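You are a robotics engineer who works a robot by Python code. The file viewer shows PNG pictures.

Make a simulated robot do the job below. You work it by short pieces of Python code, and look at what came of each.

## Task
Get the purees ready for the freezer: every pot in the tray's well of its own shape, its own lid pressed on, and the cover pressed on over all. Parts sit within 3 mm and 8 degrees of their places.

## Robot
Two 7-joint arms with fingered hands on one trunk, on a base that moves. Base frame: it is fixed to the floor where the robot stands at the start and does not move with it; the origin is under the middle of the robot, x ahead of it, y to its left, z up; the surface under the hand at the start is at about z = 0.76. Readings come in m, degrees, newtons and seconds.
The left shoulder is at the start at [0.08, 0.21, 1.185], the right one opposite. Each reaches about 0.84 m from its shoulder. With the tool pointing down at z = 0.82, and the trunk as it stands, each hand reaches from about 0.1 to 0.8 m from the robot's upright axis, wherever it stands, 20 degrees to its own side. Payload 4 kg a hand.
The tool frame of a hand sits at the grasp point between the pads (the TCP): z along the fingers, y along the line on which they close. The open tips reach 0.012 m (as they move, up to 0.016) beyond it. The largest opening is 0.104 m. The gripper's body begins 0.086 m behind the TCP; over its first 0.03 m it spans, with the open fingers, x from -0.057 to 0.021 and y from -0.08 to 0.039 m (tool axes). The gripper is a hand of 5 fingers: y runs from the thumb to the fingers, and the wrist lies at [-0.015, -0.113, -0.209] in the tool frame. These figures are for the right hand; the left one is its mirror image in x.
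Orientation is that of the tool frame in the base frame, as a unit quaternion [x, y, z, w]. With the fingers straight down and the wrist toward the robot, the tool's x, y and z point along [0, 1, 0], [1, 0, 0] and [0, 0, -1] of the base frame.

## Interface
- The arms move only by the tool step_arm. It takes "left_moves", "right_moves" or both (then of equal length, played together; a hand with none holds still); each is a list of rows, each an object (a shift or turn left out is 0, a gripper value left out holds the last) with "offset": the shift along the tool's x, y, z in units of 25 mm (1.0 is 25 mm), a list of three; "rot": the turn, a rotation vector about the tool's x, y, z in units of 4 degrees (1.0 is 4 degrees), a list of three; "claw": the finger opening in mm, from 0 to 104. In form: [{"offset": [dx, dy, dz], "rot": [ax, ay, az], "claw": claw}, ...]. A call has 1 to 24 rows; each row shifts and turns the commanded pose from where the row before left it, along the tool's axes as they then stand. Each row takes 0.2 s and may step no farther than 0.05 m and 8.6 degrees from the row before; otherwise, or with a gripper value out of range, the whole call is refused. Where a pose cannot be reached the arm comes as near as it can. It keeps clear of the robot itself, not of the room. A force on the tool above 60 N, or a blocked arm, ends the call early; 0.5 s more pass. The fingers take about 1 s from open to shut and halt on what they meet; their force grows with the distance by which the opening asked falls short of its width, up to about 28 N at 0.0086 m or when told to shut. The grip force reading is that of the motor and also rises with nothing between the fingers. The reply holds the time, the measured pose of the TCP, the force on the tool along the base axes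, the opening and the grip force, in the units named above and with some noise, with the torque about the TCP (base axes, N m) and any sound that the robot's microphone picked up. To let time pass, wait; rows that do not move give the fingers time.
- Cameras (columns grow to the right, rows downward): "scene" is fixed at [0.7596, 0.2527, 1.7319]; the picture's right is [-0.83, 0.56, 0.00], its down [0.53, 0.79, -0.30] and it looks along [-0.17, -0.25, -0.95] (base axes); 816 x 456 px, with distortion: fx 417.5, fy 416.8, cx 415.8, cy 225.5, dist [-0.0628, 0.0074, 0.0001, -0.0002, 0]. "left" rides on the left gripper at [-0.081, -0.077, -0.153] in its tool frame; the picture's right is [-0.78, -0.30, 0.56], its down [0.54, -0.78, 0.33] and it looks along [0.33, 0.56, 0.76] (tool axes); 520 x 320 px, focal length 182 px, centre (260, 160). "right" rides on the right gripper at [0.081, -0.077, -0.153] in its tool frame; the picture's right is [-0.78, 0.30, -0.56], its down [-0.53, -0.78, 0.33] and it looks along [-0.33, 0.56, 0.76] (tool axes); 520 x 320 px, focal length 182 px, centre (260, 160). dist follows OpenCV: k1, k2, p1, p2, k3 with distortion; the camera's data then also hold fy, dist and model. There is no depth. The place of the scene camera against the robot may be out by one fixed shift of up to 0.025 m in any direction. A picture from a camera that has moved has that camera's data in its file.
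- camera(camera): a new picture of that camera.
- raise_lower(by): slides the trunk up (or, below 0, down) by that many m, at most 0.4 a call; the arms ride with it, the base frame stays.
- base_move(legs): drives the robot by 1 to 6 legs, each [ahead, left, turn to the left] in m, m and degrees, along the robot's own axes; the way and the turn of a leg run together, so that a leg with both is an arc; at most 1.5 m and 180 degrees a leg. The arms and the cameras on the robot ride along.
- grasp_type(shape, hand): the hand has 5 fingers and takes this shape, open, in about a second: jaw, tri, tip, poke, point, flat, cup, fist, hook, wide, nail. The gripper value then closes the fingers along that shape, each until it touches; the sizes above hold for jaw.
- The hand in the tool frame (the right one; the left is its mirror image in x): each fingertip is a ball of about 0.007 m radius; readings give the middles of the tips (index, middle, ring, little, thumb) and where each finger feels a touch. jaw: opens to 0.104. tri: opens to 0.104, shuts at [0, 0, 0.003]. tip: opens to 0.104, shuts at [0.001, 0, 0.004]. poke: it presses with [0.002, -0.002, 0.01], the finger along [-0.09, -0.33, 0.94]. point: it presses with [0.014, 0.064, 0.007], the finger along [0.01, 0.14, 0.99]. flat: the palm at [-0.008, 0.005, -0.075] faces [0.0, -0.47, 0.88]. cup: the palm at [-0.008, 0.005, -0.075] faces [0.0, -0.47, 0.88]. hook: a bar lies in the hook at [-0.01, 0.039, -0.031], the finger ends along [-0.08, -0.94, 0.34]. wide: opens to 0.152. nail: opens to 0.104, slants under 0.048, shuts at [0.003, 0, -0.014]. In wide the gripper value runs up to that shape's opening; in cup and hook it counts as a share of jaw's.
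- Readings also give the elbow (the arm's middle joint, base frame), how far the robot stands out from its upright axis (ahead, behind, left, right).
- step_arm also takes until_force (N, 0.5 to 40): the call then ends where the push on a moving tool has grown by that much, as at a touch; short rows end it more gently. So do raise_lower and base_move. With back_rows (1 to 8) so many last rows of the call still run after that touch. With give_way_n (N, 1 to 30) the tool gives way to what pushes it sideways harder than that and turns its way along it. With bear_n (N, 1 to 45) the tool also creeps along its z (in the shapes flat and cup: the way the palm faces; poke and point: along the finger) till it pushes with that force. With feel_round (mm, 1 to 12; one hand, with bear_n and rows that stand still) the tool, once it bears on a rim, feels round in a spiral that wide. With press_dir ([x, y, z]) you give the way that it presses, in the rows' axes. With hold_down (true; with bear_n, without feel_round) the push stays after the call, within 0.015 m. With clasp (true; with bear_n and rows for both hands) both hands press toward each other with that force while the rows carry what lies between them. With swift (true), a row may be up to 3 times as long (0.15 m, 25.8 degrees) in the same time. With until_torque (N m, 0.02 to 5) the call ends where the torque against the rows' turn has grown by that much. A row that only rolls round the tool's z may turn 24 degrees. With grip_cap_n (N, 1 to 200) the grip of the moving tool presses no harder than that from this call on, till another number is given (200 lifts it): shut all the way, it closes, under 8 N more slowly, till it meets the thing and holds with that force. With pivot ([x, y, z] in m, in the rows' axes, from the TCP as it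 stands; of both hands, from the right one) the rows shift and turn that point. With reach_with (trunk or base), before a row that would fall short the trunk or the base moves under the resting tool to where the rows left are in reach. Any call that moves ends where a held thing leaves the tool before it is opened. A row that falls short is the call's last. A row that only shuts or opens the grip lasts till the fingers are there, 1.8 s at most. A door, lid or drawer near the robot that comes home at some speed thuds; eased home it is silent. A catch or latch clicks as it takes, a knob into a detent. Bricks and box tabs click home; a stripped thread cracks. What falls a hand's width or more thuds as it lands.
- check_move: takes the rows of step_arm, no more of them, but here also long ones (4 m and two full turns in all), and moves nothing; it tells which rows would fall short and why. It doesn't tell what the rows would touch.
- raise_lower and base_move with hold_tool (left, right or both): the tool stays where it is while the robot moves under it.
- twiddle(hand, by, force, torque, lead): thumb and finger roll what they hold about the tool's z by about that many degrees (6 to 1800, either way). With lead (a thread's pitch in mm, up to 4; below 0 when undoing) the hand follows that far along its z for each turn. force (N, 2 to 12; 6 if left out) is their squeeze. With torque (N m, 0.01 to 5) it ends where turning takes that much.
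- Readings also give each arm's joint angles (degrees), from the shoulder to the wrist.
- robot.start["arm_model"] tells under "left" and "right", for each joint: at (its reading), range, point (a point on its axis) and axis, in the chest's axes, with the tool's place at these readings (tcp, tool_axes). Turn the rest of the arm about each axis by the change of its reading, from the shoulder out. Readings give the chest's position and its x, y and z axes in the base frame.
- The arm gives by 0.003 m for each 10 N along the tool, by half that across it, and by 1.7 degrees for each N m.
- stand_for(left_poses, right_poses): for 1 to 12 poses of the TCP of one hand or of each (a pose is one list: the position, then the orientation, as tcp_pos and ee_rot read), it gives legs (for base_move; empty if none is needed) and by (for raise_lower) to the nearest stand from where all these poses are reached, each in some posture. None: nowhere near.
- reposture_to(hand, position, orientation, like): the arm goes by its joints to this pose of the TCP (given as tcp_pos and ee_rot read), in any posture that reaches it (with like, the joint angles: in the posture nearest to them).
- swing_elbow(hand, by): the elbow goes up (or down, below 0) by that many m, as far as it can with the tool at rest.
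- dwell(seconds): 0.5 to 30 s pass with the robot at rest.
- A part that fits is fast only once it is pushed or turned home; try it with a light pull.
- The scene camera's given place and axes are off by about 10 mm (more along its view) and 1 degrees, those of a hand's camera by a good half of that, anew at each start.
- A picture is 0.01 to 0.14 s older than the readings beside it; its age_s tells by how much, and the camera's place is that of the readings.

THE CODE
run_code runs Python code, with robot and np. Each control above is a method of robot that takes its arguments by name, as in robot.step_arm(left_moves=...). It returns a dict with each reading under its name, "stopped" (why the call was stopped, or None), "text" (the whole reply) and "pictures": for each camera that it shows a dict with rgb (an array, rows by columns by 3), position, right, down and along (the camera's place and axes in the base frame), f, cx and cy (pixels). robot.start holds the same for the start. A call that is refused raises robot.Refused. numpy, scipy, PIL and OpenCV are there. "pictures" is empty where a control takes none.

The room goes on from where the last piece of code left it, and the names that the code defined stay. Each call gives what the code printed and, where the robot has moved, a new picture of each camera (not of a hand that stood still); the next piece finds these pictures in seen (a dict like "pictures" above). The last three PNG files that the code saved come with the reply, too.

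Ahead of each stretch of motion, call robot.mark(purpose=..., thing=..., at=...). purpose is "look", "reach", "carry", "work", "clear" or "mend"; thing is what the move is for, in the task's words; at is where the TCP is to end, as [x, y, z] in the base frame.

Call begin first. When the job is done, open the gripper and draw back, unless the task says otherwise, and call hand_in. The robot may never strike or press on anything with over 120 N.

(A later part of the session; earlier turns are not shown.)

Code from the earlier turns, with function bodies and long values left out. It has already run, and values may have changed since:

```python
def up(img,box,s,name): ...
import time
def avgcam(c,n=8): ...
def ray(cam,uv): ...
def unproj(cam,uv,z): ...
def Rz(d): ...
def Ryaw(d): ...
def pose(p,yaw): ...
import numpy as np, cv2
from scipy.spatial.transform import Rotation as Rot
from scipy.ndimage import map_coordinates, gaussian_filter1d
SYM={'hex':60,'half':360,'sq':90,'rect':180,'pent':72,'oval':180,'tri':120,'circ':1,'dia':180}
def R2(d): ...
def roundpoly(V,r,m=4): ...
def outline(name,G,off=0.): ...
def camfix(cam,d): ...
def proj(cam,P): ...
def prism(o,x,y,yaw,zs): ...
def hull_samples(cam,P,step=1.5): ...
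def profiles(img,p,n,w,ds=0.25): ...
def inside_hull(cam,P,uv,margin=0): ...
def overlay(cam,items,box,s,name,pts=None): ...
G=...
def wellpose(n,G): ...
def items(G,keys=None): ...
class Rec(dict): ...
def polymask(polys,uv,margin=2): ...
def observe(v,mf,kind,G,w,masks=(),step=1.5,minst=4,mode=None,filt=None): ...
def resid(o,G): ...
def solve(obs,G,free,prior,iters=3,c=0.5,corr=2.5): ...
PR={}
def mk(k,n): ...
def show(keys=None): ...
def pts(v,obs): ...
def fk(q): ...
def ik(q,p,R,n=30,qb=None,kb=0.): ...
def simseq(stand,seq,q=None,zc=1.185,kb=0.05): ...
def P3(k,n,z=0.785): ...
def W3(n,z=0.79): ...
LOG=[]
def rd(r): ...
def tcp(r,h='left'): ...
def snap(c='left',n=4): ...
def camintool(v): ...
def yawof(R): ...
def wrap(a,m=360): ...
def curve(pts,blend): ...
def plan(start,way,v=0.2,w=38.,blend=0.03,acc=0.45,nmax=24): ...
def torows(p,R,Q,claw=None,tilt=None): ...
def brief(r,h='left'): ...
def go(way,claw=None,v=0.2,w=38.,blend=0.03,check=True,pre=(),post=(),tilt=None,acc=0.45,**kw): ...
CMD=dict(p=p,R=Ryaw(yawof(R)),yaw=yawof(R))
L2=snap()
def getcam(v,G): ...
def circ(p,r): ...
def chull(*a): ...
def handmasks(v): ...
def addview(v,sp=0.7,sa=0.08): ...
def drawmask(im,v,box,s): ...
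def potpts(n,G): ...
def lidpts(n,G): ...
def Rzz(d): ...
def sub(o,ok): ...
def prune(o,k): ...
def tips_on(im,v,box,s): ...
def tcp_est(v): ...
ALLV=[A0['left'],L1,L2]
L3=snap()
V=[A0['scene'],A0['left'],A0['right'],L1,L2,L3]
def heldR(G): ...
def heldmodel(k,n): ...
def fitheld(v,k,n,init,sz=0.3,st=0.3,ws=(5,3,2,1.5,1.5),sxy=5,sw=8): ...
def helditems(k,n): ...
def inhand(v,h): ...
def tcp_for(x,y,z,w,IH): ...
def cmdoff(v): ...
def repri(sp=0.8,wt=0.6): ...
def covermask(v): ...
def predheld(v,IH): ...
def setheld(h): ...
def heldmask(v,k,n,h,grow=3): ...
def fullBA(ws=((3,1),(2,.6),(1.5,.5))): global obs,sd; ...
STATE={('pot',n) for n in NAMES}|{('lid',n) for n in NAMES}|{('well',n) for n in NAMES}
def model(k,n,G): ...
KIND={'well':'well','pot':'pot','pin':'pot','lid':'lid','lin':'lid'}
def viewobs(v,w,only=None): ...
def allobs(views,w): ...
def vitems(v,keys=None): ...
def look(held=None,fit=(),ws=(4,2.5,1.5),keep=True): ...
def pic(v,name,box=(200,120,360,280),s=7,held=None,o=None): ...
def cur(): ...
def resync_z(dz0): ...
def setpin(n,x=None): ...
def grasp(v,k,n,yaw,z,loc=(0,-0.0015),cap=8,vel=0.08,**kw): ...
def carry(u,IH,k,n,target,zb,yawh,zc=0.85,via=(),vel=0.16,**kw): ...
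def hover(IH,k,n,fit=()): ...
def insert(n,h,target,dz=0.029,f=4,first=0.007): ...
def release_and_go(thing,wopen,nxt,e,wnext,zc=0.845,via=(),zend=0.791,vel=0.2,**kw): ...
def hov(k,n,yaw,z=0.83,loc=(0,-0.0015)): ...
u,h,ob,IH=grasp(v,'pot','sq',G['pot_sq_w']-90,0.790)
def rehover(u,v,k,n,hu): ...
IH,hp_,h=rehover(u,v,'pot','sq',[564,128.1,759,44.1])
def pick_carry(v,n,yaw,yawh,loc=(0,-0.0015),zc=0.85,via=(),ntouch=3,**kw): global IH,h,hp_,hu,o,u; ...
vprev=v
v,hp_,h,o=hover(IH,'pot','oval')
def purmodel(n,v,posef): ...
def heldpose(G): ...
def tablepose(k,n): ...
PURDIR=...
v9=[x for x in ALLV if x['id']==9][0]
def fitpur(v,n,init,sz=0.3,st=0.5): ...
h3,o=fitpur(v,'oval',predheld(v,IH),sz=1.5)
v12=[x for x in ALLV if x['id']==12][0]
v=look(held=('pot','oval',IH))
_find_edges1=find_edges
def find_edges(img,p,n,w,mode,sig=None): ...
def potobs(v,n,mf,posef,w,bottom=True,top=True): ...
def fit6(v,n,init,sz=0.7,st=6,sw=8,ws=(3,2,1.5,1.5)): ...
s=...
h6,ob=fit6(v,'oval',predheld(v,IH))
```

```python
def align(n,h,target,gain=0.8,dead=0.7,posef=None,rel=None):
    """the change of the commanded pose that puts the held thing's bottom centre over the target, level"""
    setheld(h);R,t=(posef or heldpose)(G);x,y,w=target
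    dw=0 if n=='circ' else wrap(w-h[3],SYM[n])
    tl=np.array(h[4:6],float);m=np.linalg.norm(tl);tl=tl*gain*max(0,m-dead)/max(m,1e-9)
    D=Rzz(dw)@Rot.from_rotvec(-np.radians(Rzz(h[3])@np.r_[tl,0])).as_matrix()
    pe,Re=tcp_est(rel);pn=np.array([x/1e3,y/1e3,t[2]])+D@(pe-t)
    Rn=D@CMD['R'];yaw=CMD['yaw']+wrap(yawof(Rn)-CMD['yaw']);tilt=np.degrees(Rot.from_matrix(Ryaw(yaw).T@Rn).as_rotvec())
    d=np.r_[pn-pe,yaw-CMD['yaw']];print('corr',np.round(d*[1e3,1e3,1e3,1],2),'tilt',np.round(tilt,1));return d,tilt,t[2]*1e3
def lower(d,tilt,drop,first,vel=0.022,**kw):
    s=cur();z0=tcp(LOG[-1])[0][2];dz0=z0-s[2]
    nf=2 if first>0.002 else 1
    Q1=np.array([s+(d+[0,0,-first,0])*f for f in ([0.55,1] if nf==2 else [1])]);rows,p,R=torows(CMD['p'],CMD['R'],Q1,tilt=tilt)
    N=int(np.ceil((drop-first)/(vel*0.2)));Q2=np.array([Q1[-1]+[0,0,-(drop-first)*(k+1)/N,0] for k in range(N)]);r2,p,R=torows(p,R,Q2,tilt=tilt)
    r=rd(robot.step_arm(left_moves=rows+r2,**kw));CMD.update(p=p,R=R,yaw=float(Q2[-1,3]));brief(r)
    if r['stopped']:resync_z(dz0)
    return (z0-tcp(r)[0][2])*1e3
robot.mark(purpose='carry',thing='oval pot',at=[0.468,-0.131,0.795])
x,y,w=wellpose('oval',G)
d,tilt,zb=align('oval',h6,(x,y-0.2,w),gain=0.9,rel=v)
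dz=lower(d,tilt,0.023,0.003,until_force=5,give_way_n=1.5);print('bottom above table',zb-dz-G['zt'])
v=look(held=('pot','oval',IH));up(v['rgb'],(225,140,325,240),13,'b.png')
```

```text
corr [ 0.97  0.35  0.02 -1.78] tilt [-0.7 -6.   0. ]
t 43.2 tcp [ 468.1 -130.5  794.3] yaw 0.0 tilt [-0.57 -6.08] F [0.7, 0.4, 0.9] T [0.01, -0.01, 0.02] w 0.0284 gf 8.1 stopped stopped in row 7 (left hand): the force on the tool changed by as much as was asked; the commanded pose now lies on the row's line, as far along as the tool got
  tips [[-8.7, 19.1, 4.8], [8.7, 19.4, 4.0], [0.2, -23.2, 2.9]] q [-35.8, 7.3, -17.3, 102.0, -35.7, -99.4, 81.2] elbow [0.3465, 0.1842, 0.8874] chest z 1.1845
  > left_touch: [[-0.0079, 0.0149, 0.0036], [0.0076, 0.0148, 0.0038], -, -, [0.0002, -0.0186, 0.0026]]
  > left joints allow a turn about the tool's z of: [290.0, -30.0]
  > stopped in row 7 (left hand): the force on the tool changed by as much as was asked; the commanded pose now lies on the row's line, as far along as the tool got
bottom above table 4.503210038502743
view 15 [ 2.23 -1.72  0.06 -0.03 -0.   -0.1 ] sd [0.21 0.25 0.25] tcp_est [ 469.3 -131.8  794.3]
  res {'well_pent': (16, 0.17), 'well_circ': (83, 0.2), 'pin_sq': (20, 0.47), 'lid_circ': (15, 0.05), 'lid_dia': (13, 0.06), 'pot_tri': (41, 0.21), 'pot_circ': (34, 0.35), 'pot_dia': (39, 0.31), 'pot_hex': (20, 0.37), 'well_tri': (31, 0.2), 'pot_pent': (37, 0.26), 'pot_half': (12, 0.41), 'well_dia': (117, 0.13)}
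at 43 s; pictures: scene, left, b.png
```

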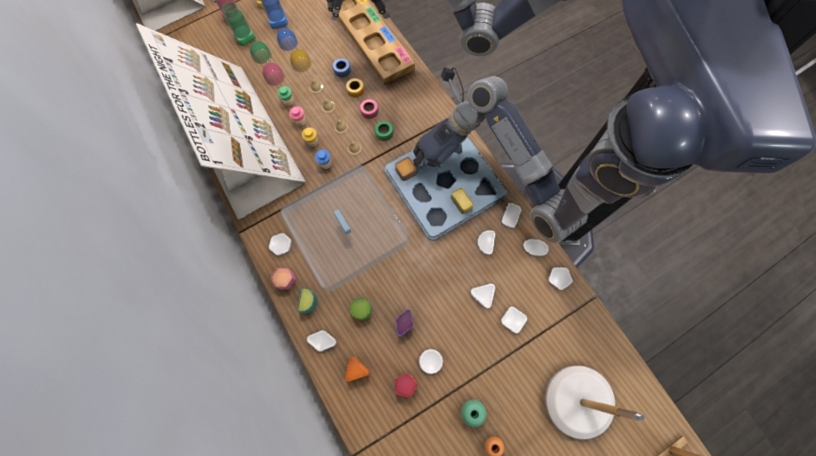

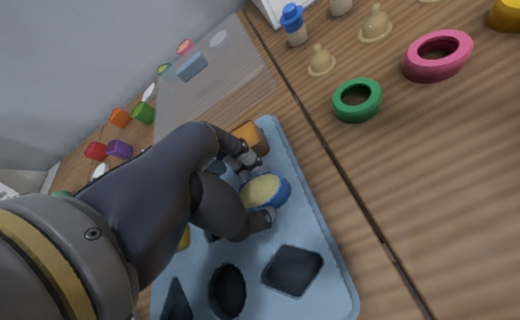

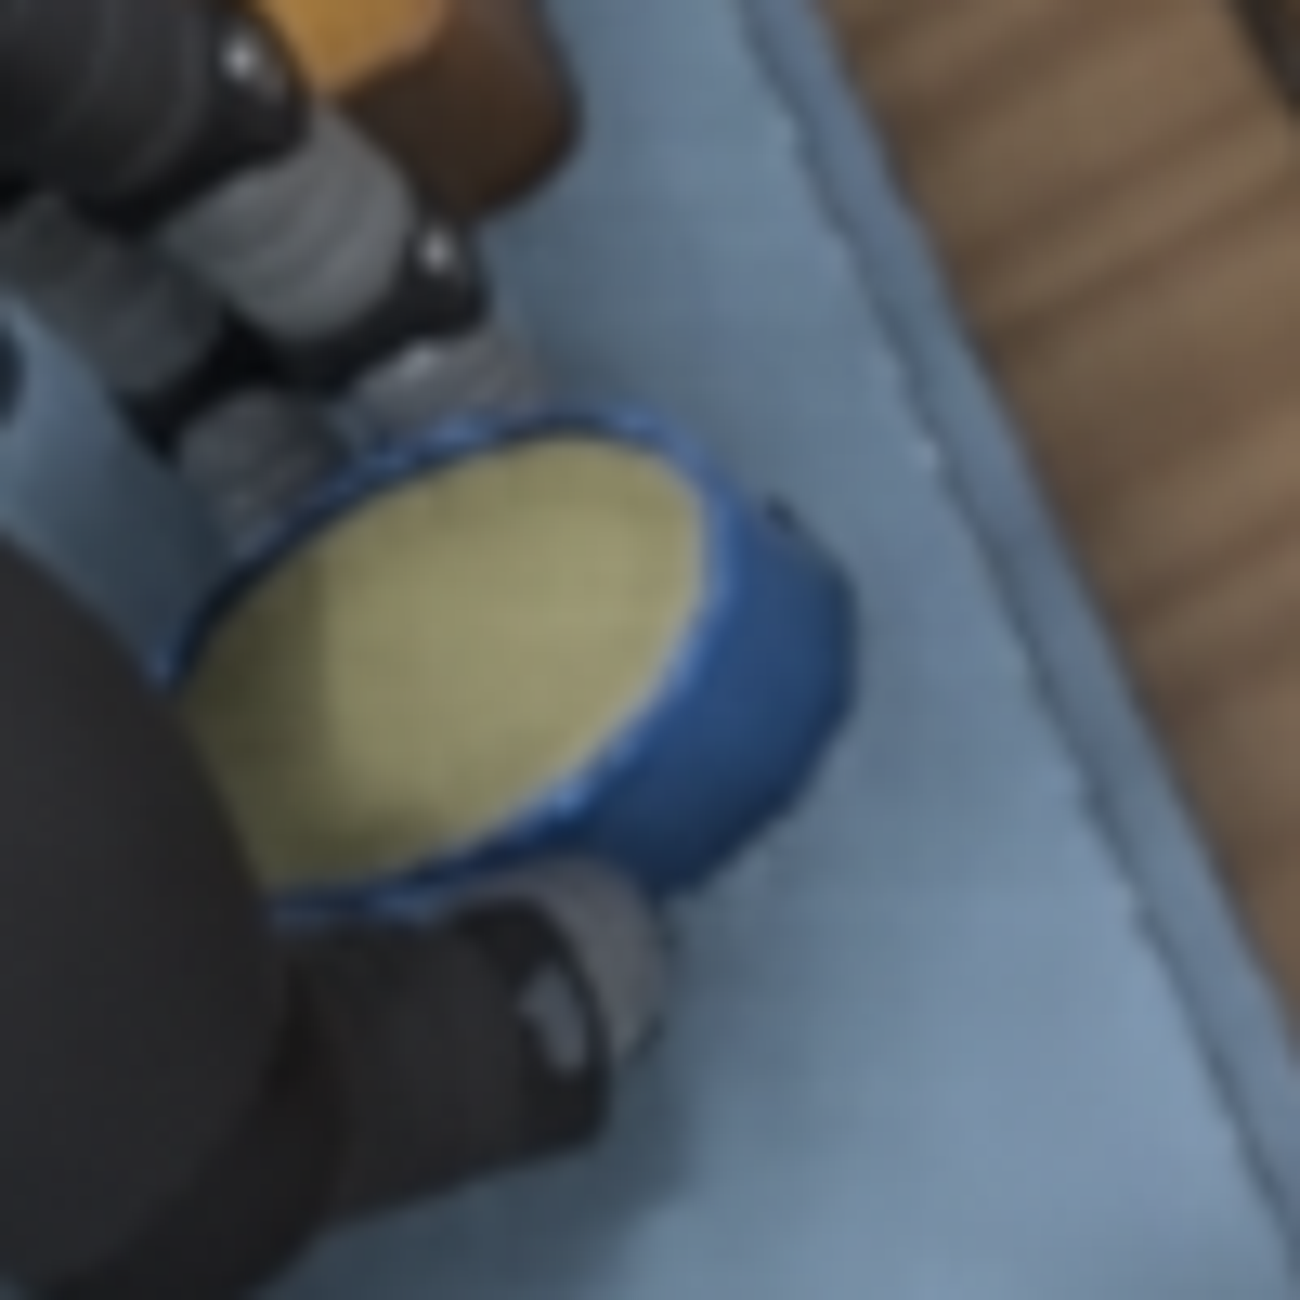

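```python
setpin('oval')
r=release_and_go('oval pot',44,'diamond pot',hov('pot','dia',G['pot_dia_w']-30,loc=(0.0036,-0.0015)),56,zc=0.85)
_viewobs0=viewobs
def viewobs(v,w,only=None):
    cam=getcam(v,G);H={};obs=[]
    for key in v['state']:
        P=model(*key,G)
        if np.min((P-cam['position'])@cam['along'])<0.03:continue
        uv=proj(cam,P);H[key]=(chull(uv),np.linalg.norm((P.mean(0)-cam['position'])[:2]),uv.min(0),uv.max(0),np.linalg.norm(P.mean(0)-cam['position']))
    for key,(h,d,lo,hi,dist) in H.items():
        k,n=key
        if only is not None and key not in only:continue
        if k=='pin' and ('lin',n) in v['state']:continue
        if hi[0]<0 or hi[1]<0 or lo[0]>v['rgb'].shape[1] or lo[1]>v['rgb'].shape[0]:continue
        occ=[x[0] for k2,x in H.items() if k2!=key and k2[0]!='well' and k2[1:]+(k,)!=(n,'lin') and (k=='well' or x[1]<d) and (x[2]<hi+3).all() and (x[3]>lo-3).all()]
        l=[]
        if KIND[k]=='pot':
            vv=dict(v);vv['mask']=list(v.get('mask',[]))+occ
            if v['name']=='left' and dist<0.33:
                l=potobs(vv,n,mk(k,n),tablepose(k,n),w,bottom=(k=='pot'))
            elif n in PURDIR and n!='dia':
                l=[observe(vv,purmodel(n,v,tablepose(k,n)),'pur',G,w,mode=PURDIR[n])]
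                if l[0]:l[0]['sig']=0.8
            elif n!='sq':
                o=observe(vv,mk(k,n),'pot',G,w)
                if o is not None and k=='pin':m=len(model(k,n,G))//2;o=sub(o,(o['i']<m)|(o['j']<m))
                if o:o['sig']=0.8
                l=[o]
        else:l=[prune(observe(v,mk(k,n),KIND[k],G,w,masks=occ),KIND[k])]
        for o in l:
            if o:o['key']=key;o['v']=v;obs.append(o)
    return obs
v=look(fit=[('pot','dia')])
V=[x for x in V if x.get('id') not in(12,13)]
t0=time.time();fullBA(((2,.6),(1.5,.5)));print(time.time()-t0)
show(['tx','ty','tyaw','pitch','zt','ht','hp','zf','hl','dw','dl','tp','wall','pd','r','bias_left_pot','bias_left_well']+[f'left{i}' for i in range(6)]+[k for k in G if k.endswith(('_a','_b')) and not k.startswith('h_')]+[k for k in G if k.startswith(('pot_','pin_','well_'))])
v['obs']=viewobs(v,1.5);pic(v,'a.png',(160,0,520,320),4);pic(v,'b.png',(230,150,330,250),12)
```

```text
t 44.8 tcp [ 467.9 -128.5  793.5] yaw 0.0 tilt [-0.57 -6.08] F [-1.4, 0.4, 0.8] T [-0.01, -0.05, 0.02] w 0.0443 gf 0.0 stopped None
  tips [[-8.6, 30.0, 4.5], [9.2, 27.7, 3.6], [0.4, -30.1, 3.0]] q [-35.8, 7.1, -17.3, 102.0, -35.8, -99.3, 81.2] elbow [0.3474, 0.1847, 0.8825] chest z 1.1846
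  > left_mean force: [-0.34, 0.04, 0.63]
  > left_touch: [-, [0.0084, 0.0515, -0.0101], -, -, -]
  > left joints allow a turn about the tool's z of: [290.0, -30.0]
t 48.5 tcp [747.6 179.6 826.7] yaw -86.7 tilt [-0.1  -0.35] F [-0.8, -0.5, -0.3] T [-0.01, -0.02, -0.01] w 0.055 gf 0.0 stopped None
  tips [[-9.2, 35.1, 3.5], [8.4, 35.0, 4.1], [0.5, -36.2, 2.5]] q [35.7, 35.0, 18.9, 74.3, 28.1, -113.9, -91.8] elbow [0.4897, 0.1979, 0.9291] chest z 1.1844
  > left joints allow a turn about the tool's z of: [120.0, -280.0]
  reading-cmd [ 2.2 -0.9 -3.3] rows 16
view 16 [ 0.12  1.43 -1.4   0.    0.06 -0.03] sd [0.25 0.26 0.17] tcp_est [747.8 181.2 826.2]
  res {'well_hex': (58, 0.33), 'lid_circ': (41, 0.18), 'lid_hex': (13, 0.07), 'well_half': (7, 0.27), 'pot_tri': (63, 0.17), 'lid_half': (33, 0.15), 'pot_circ': (6, 0.45), 'pot_dia': (82, 0.32), 'pot_pent': (13, 0.15), 'lid_tri': (46, 0.09)}
  fit {'pot_dia_x': (749.0, -0.9, 0.2), 'pot_dia_y': (181.4, -0.9, 0.2), 'pot_dia_w': (-54.9, 1.8, 0.6)}
8.129415512084961
tx=470.7±0.4, ty=-59.4±0.4, tyaw=-2.21±0.09, pitch=71.9±0.1, zt=758.5±2.2, ht=15.1±0.3, hp=36.1±0.2, zf=5.2±0.5, hl=8.3±0.4, dw=1.03±0.15, dl=3.3±0.2, tp=-0.32±0.14, wall=1.79±0.16, pd=1.63±0.27, r=5.6±0.2, bias_left_pot=-0.06±0.10, bias_left_well=0.03±0.05, left0=0.13±1.27, left1=2.93±0.86, left2=0.41±1.72, left3=-0.20±0.06, left4=0.40±0.05, left5=-0.22±0.07, hex_a=21.7±0.1, half_a=16.1±0.1, half_b=26.8±0.2, sq_a=20.3±0.1, rect_a=14.6±0.1, rect_b=26.5±0.2, pent_a=21.3±0.1, oval_a=16.7±0.1, oval_b=26.8±0.2, tri_a=17.2±0.1, circ_a=22.5±0.1, dia_a=19.7±0.1, dia_b=29.9±0.2, pot_sq_x=561.1±0.5, pot_sq_y=128.2±0.5, pot_sq_w=44.1±0.4, pot_rect_x=631.5±0.5, pot_rect_y=111.5±0.5, pot_rect_w=-26.0±0.8, pot_oval_x=667.8±0.7, pot_oval_y=267.7±0.7, pot_oval_w=-19.8±0.4, pot_dia_x=748.0±0.6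, pot_dia_y=179.8±0.6, pot_dia_w=-55.9±0.4, pot_circ_x=812.8±0.8, pot_circ_y=99.2±0.7, pot_circ_w=0.00±0.10, pot_pent_x=818.1±0.8, pot_pent_y=291.8±0.8, pot_pent_w=4.5±1.1, pot_tri_x=891.0±0.9, pot_tri_y=207.3±0.8, pot_tri_w=14.7±0.7, pot_half_x=903.2±1.1, pot_half_y=17.3±1.1, pot_half_w=140.3±3.3, pot_hex_x=926.3±1.1, pot_hex_y=-59.4±1.0, pot_hex_w=-4.1±5.6, well_hex_u=-0.02±0.10, well_hex_v=0.02±0.10, well_half_u=1.62±0.10, well_half_v=-0.04±0.09, well_sq_u=0.03±0.11, well_sq_v=-0.07±0.10, well_rect_u=-0.07±0.10, well_rect_v=-0.02±0.10, well_pent_u=0.06±0.09, well_pent_v=-0.06±0.07, well_oval_u=-0.07±0.09, well_oval_v=0.08±0.09, well_tri_u=0.12±0.13, well_tri_v=0.09±0.10, well_circ_u=0.08±0.09, well_circ_v=0.05±0.08, well_dia_u=0.05±0.09, well_dia_v=-0.04±0.10, pin_rect_x=473.8±0.4, pin_rect_y=12.1±0.6, pin_rect_w=-1.75±0.63, pin_sq_x=540.1±0.6, pin_sq_y=-134.0±0.6, pin_sq_w=-2.22±1.31, pin_oval_x=468.4±0.8, pin_oval_y=-131.4±0.8, pin_oval_w=-2.14±1.50
at 48 s; pictures: scene, left, a.png, b.png
```

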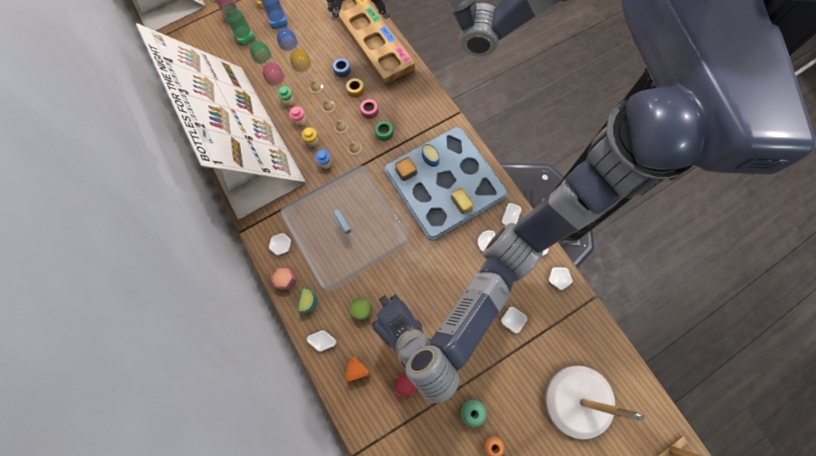

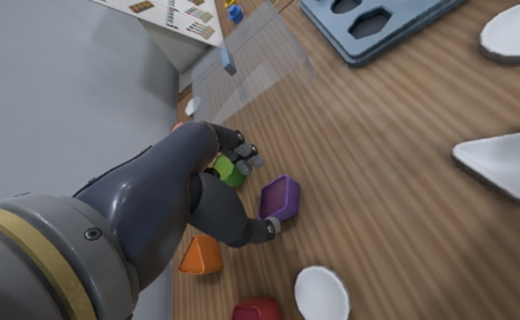

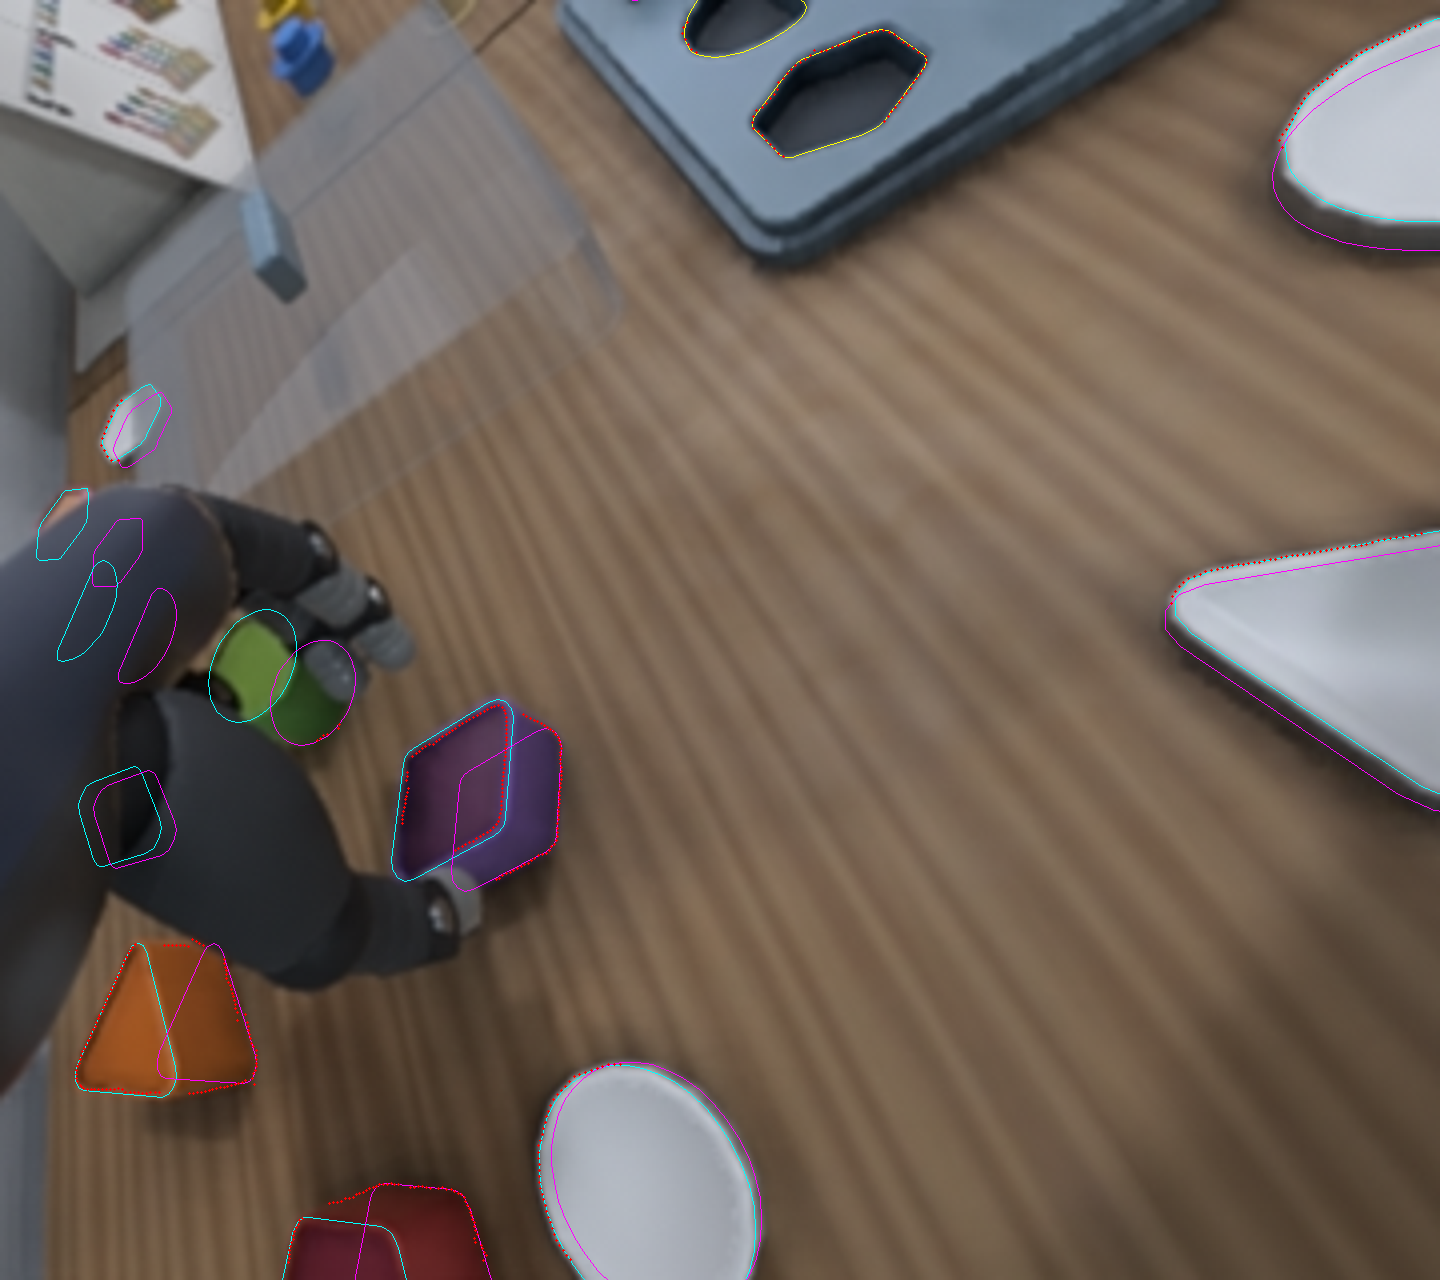

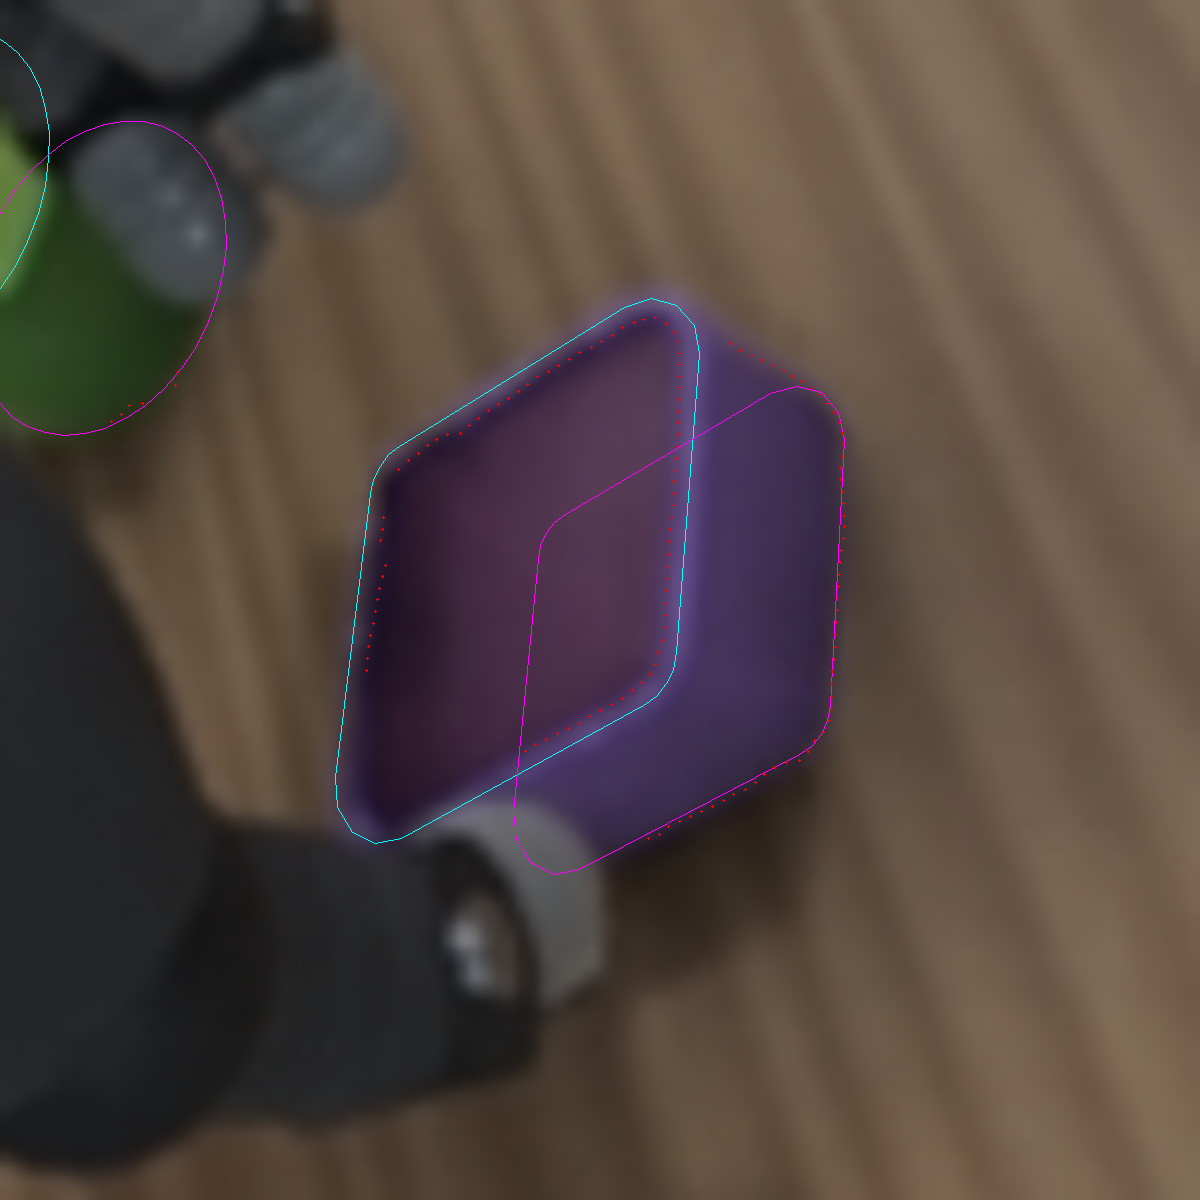

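```python
def fitpot(v,n,init,sz,st,sw=6,ws=(4,3,2,1.5,1.5)):
    return fit6(v,n,init,sz=sz,st=st,sw=0.1 if n=='circ' else sw,ws=ws)
def grasp(v,k,n,yaw,z,loc=(0,-0.0015),cap=12,vel=0.08,**kw):
    tgt=np.array([G[f'{k}_{n}_x']/1e3,G[f'{k}_{n}_y']/1e3,z])-Ryaw(yaw)@np.array([loc[0],loc[1],0])
    o=cmdoff(v);e=np.r_[tgt,yaw]+o;print('corr',np.round((e-cur())*[1e3,1e3,1e3,1],1))
    r=go([e+[0,0,0.6*(cur()[2]-e[2]),0],e],v=vel,post=[{'claw':0}],grip_cap_n=cap,blend=0.01,**kw)
    STATE.discard((k,n))
    IH0=dict(p=np.array([loc[0],loc[1],z-G['zt']/1e3]),w=wrap(G[f'{k}_{n}_w']-yaw))
    u=look(held=(k,n,IH0),keep=False);p0=predheld(u,IH0);p0[2]=G['zt']
    h,ob=fitpot(u,n,p0,0.4,0.5);IH=inhand(u,h);IH['w']=wrap(IH['w']);print('inhand',np.round(IH['p']*1e3,1),round(IH['w'],1))
    return u,h,ob,IH
def hover(IH,k,n,fit=()):
    v=look(held=(k,n,IH),fit=fit);hp=predheld(v,IH);print('pred',np.round(hp,1))
    h,o=fitpot(v,n,hp,0.4,2.,ws=(3,2,1.5,1.5));return v,hp,h,o
def pic(v,name,box=(220,140,330,250),s=10,held=None,o=None):
    p=[x['q'] for x in v.get('obs',[])]+([x['q'] for x in o] if o else [])
    overlay(getcam(v,G),vitems(v)+(helditems(*held) if held else []),box,s,name,np.vstack(p) if p else None)
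def pick_carry(v,n,yaw,yawh,loc=(0,-0.0015),zc=0.85,via=(),ntouch=3,**kw):
    global u,hu,IH,hp_,h,o
    u,hu,ob,IH=grasp(v,'pot',n,yaw,0.790,loc=loc)
    pic(u,'a.png',held=('pot',n),o=ob)
    assert sum(t is not None for t in LOG[-1]['left_touch'])>=ntouch
    v,hp_,h,o=carry(u,IH,'pot',n,wellpose(n,G),783,yawh,zc=zc,via=via,**kw)
    print('well',np.round(wellpose(n,G),1));pic(v,'b.png',held=('pot',n),o=o);return v
v=pick_carry(v,'dia',G['pot_dia_w']-30,-32,loc=(0.0036,-0.0012))
```

```text
corr [ -3.3  -1.1 -36.7   0.7]
t 51.6 tcp [742.2 179.2 788.7] yaw -86.0 tilt [ 0.02 -0.57] F [0.0, 0.0, -0.5] T [-0.02, 0.01, 0.05] w 0.0331 gf 11.5 stopped None
  tips [[-7.9, 22.7, 2.4], [8.8, 21.6, 4.1], [0.0, -24.4, 3.1]] q [35.8, 31.6, 18.9, 71.7, 27.9, -108.6, -94.6] elbow [0.4782, 0.1977, 0.9171] chest z 1.1844
  > left_touch: [[-0.0088, 0.0178, 0.0027], [0.0077, 0.0177, 0.004], -, -, [0.0003, -0.0193, 0.0026]]
  > left joints allow a turn about the tool's z of: [110.0, -270.0]
  reading-cmd [ 0.  -0.2 -4.6] rows 6
view 17 [ 0.79  0.33 -0.67  0.02  0.04  0.02] sd [0.29 0.28 0.21] tcp_est [743.4 178.7 788.6]
  res {'well_hex': (9, 0.26), 'lid_circ': (35, 0.27), 'lid_hex': (7, 0.17), 'pot_tri': (12, 1.05), 'pot_hex': (31, 0.37), 'pot_pent': (42, 0.14), 'lid_tri': (42, 0.18)}
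6dof [747.2 178.7 758.7 -53.5   0.1   0.2] [0.2  0.29 0.39 0.65 0.41 0.34] bottom centre [747.2 178.8 758.7] [0.38, 0.18]
inhand [ 4.1  0.2 29.9] 32.5
to [  0.393   -0.1313   0.8175 -34.7327]
t 56.1 tcp [ 394.4 -131.6  815.1] yaw -34.7 tilt [ 0.11 -0.2 ] F [0.3, -1.1, -0.7] T [0.0, 0.01, -0.01] w 0.0331 gf 12.0 stopped None
  tips [[-7.9, 22.7, 2.4], [8.8, 21.6, 4.1], [1.1, -23.9, 3.4]] q [-25.0, 2.4, -37.0, 112.2, -30.9, -94.3, 54.7] elbow [0.344, 0.2109, 0.8843] chest z 1.1849
  > left_touch: [[-0.0069, 0.018, 0.0034], [0.0087, 0.0177, 0.0043], -, -, [0.0007, -0.0193, 0.003]]
  > left joints allow a turn about the tool's z of: [270.0, -30.0]
  reading-cmd [ 1.4 -0.3 -2.4] rows 20
view 18 [-1.02  0.25 -0.67 -0.02 -0.04  0.02] sd [0.33 0.47 0.55] tcp_est [ 393.8 -131.7  815.7]
  res {'well_circ': (50, 0.18), 'lid_half': (9, 0.81), 'well_tri': (55, 0.21), 'pot_hex': (18, 0.22), 'pot_half': (8, 0.3), 'pin_rect': (13, 0.16)}
pred [ 396.2 -128.5  785.8   -2.3    0.     0. ]
6dof [ 396.1 -128.9  786.1   -2.     2.1    1.9] [0.3  0.21 0.39 0.81 0.84 0.57] bottom centre [ 395.2 -127.9  786.1] [0.35, 0.21]
well [ 396.1 -128.4   -2.2]
at 56 s; pictures: scene, left, a.png, b.png
```

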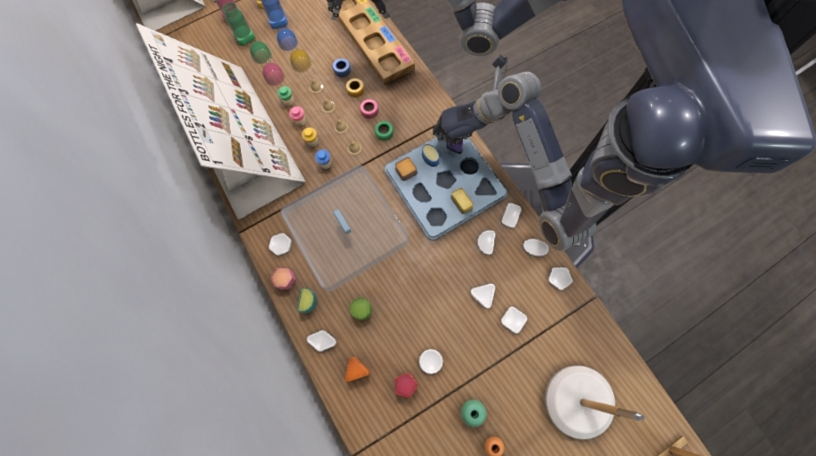

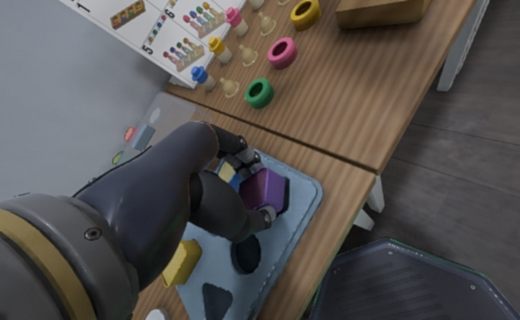

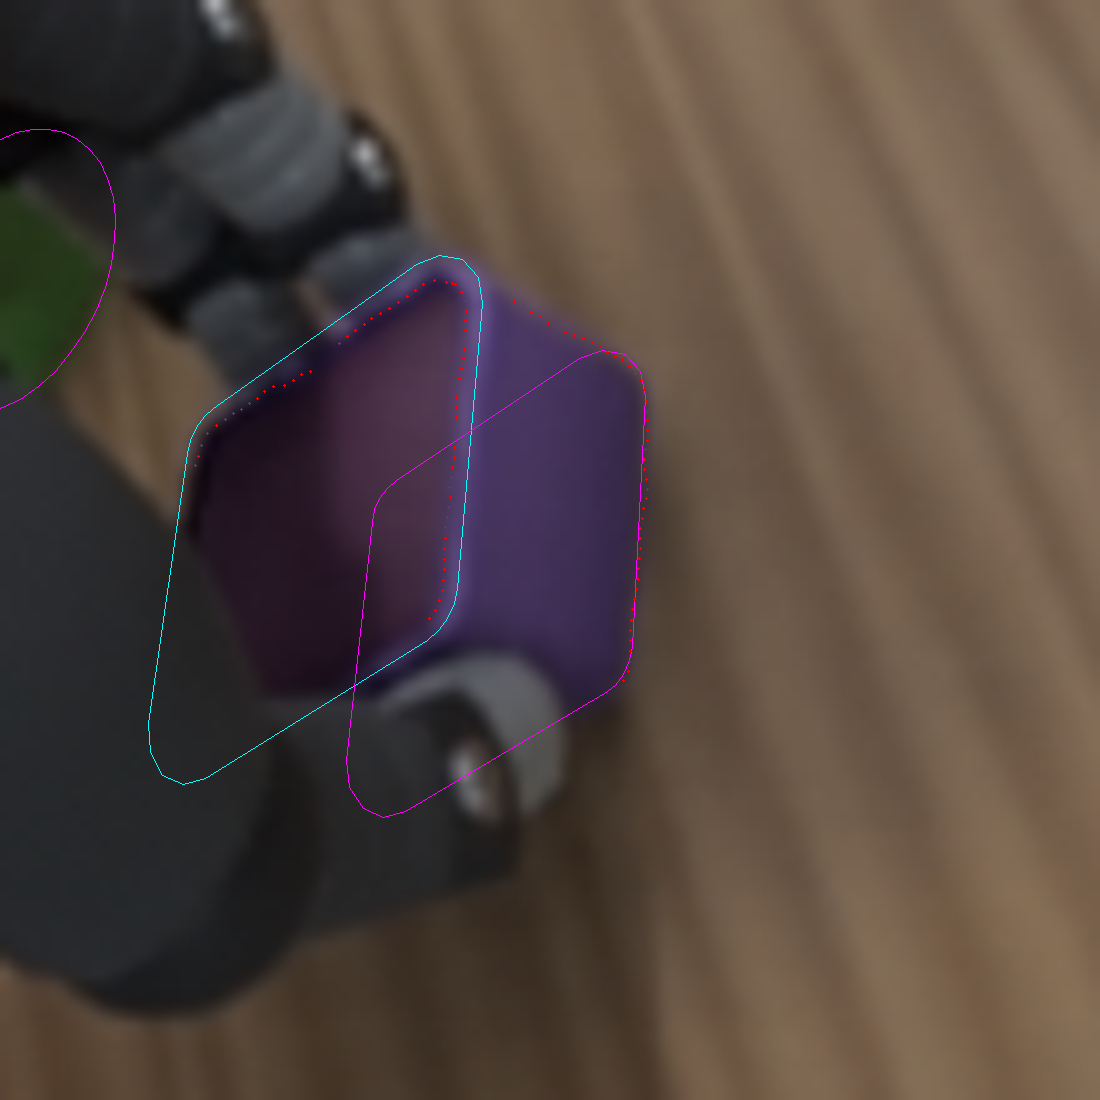

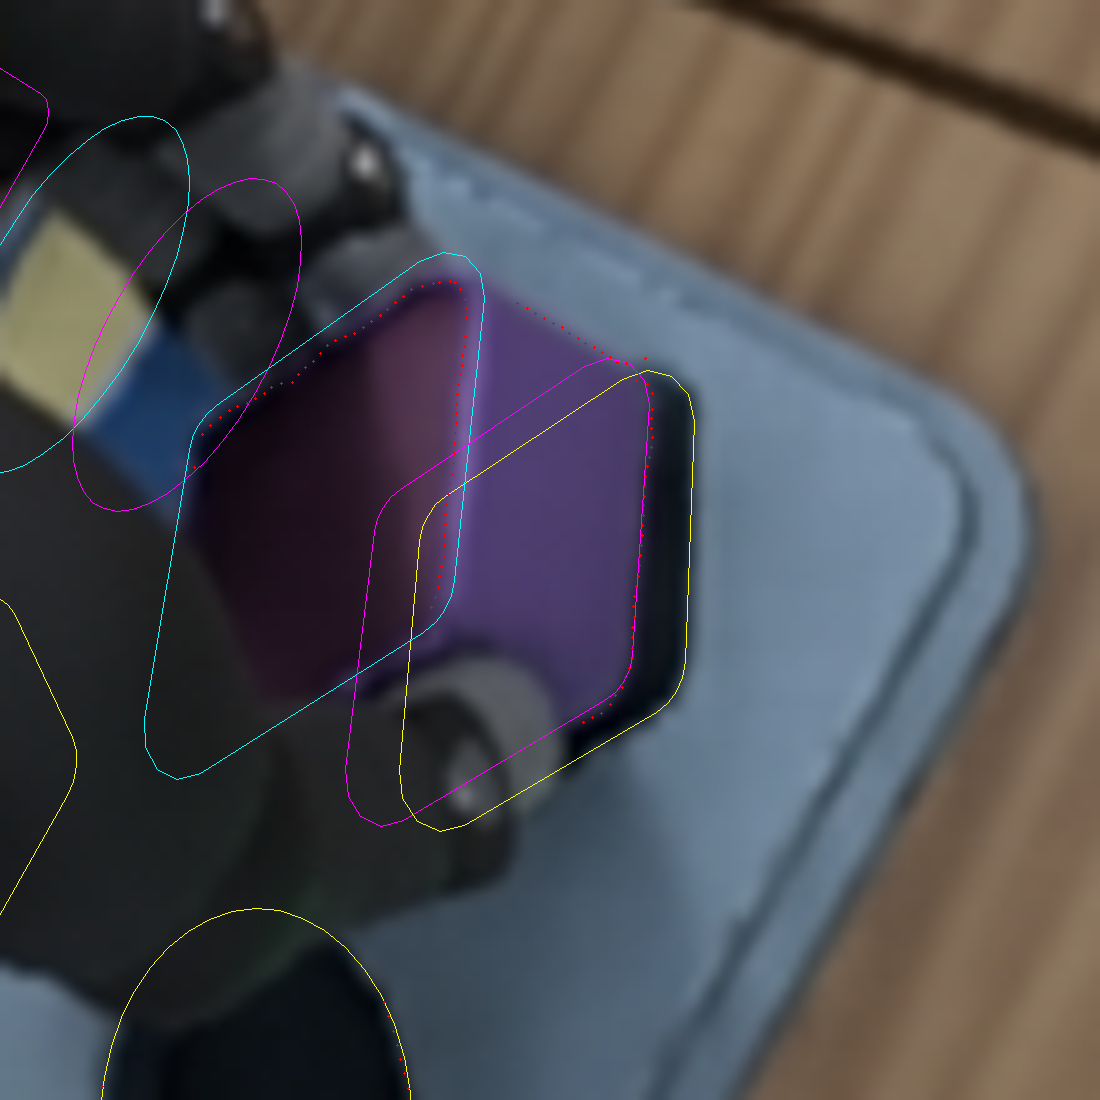

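```python
def difftilt(n,h,frac=0.7):
    """take off the lean that the same fit reports for the pot while it stood on the table"""
    h0,_=fitpot(u,n,hu,0.4,2.,ws=(2,1.5,1.5));h=h.copy()
    setheld(h);R,t=heldpose(G);h[4:6]-=frac*h0[4:6]
    setheld(h);R2_,t2=heldpose(G);h[:3]+=(t-t2)*1e3*[0.6,0.6,0]
    print('used',np.round(h,1));return h
def put(n,h,v,f=5):
    d,tilt,zb=align(n,h,wellpose(n,G),gain=0.9,dead=0.6,rel=v)
    dz=lower(d,tilt,(zb-G['zt']-1)/1e3,0.004,until_force=f,give_way_n=1.5);zf=zb-dz-G['zt'];print('bottom above table',round(zf,1))
    assert zf<8,'not down'
    setpin(n)
put('dia',difftilt('dia',h),v)
r=release_and_go('diamond pot',44,'pentagonal pot',hov('pot','pent',G['pot_pent_w'],loc=(0,-0.002)),64,zc=0.85)
v=look(fit=[('pot','pent')]);pic(v,'a.png',(160,0,520,320),4)
```

```text
6dof [747.1 178.9 759.  -53.1   0.7   0.7] [0.21 0.29 0.39 0.73 0.71 0.53] bottom centre [747.2 179.3 759. ] [0.27, 0.2]
used [ 396.  -128.8  786.1   -2.     1.6    1.4]
corr [ 0.38  0.1   0.04 -0.23] tilt [-1.3 -0.4  0. ]
t 58.3 tcp [ 395.3 -132.7  794.9] yaw -34.8 tilt [-1.07 -0.43] F [-0.9, 0.1, 1.6] T [0.04, 0.02, 0.01] w 0.0328 gf 11.9 stopped stopped in row 8 (left hand): the force on the tool changed by as much as was asked; the commanded pose now lies on the row's line, as far along as the tool got
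  tips [[-7.9, 22.7, 2.4], [8.7, 22.6, 3.4], [-0.2, -23.5, 3.2]] q [-24.5, -1.0, -36.6, 109.8, -33.2, -88.1, 56.2] elbow [0.3338, 0.2263, 0.886] chest z 1.1848
  > left_touch: [[-0.0077, 0.018, 0.0029], [0.0084, 0.018, 0.0032], -, -, [-0.0003, -0.0191, 0.0036]]
  > left joints allow a turn about the tool's z of: [270.0, -40.0]
  > stopped in row 8 (left hand): the force on the tool changed by as much as was asked; the commanded pose now lies on the row's line, as far along as the tool got
bottom above table 7.4
t 59.6 tcp [ 395.3 -132.8  794.7] yaw -35.0 tilt [-1.17 -0.48] F [0.2, 1.1, -0.7] T [0.0, 0.0, 0.0] w 0.0436 gf 0.0 stopped None
  tips [[-8.3, 27.9, 3.9], [7.3, 29.3, 4.1], [-1.3, -30.0, 2.5]] q [-24.5, -1.1, -36.6, 109.7, -33.3, -88.0, 56.2] elbow [0.335, 0.2269, 0.8821] chest z 1.1849
  > left_mean force: [-0.23, -0.27, 0.46]
  > left joints allow a turn about the tool's z of: [270.0, -40.0]
t 64.0 tcp [818.8 292.2 824.3] yaw 4.6 tilt [ 0.41 -0.06] F [0.0, -0.5, 0.2] T [-0.05, 0.02, -0.01] w 0.0622 gf 0.2 stopped None
  tips [[-7.5, 38.9, 4.3], [7.8, 39.4, 3.7], [0.2, -40.0, 3.2]] q [31.7, 27.1, 25.1, 86.5, -0.3, -76.0, -18.0] elbow [0.4585, 0.1903, 0.9087] chest z 1.185
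  > left joints allow a turn about the tool's z of: [120.0, -150.0]
  reading-cmd [-0.2  0.2 -5.7] rows 19
view 19 [ 0.71 -0.1  -0.12  0.05 -0.07  0.14] sd [0.24 0.24 0.2 ] tcp_est [819.1 291.5 823.9]
  res {'lid_circ': (76, 0.13), 'lid_dia': (54, 0.32), 'pot_tri': (74, 0.29), 'pot_circ': (77, 0.36), 'pot_pent': (43, 0.17), 'pot_half': (76, 0.46)}
  fit {'pot_pent_x': (818.1, 0.0, 0.2), 'pot_pent_y': (291.9, 0.1, 0.2), 'pot_pent_w': (5.1, 0.6, 1.0)}
at 64 s; pictures: scene, left, a.png
```

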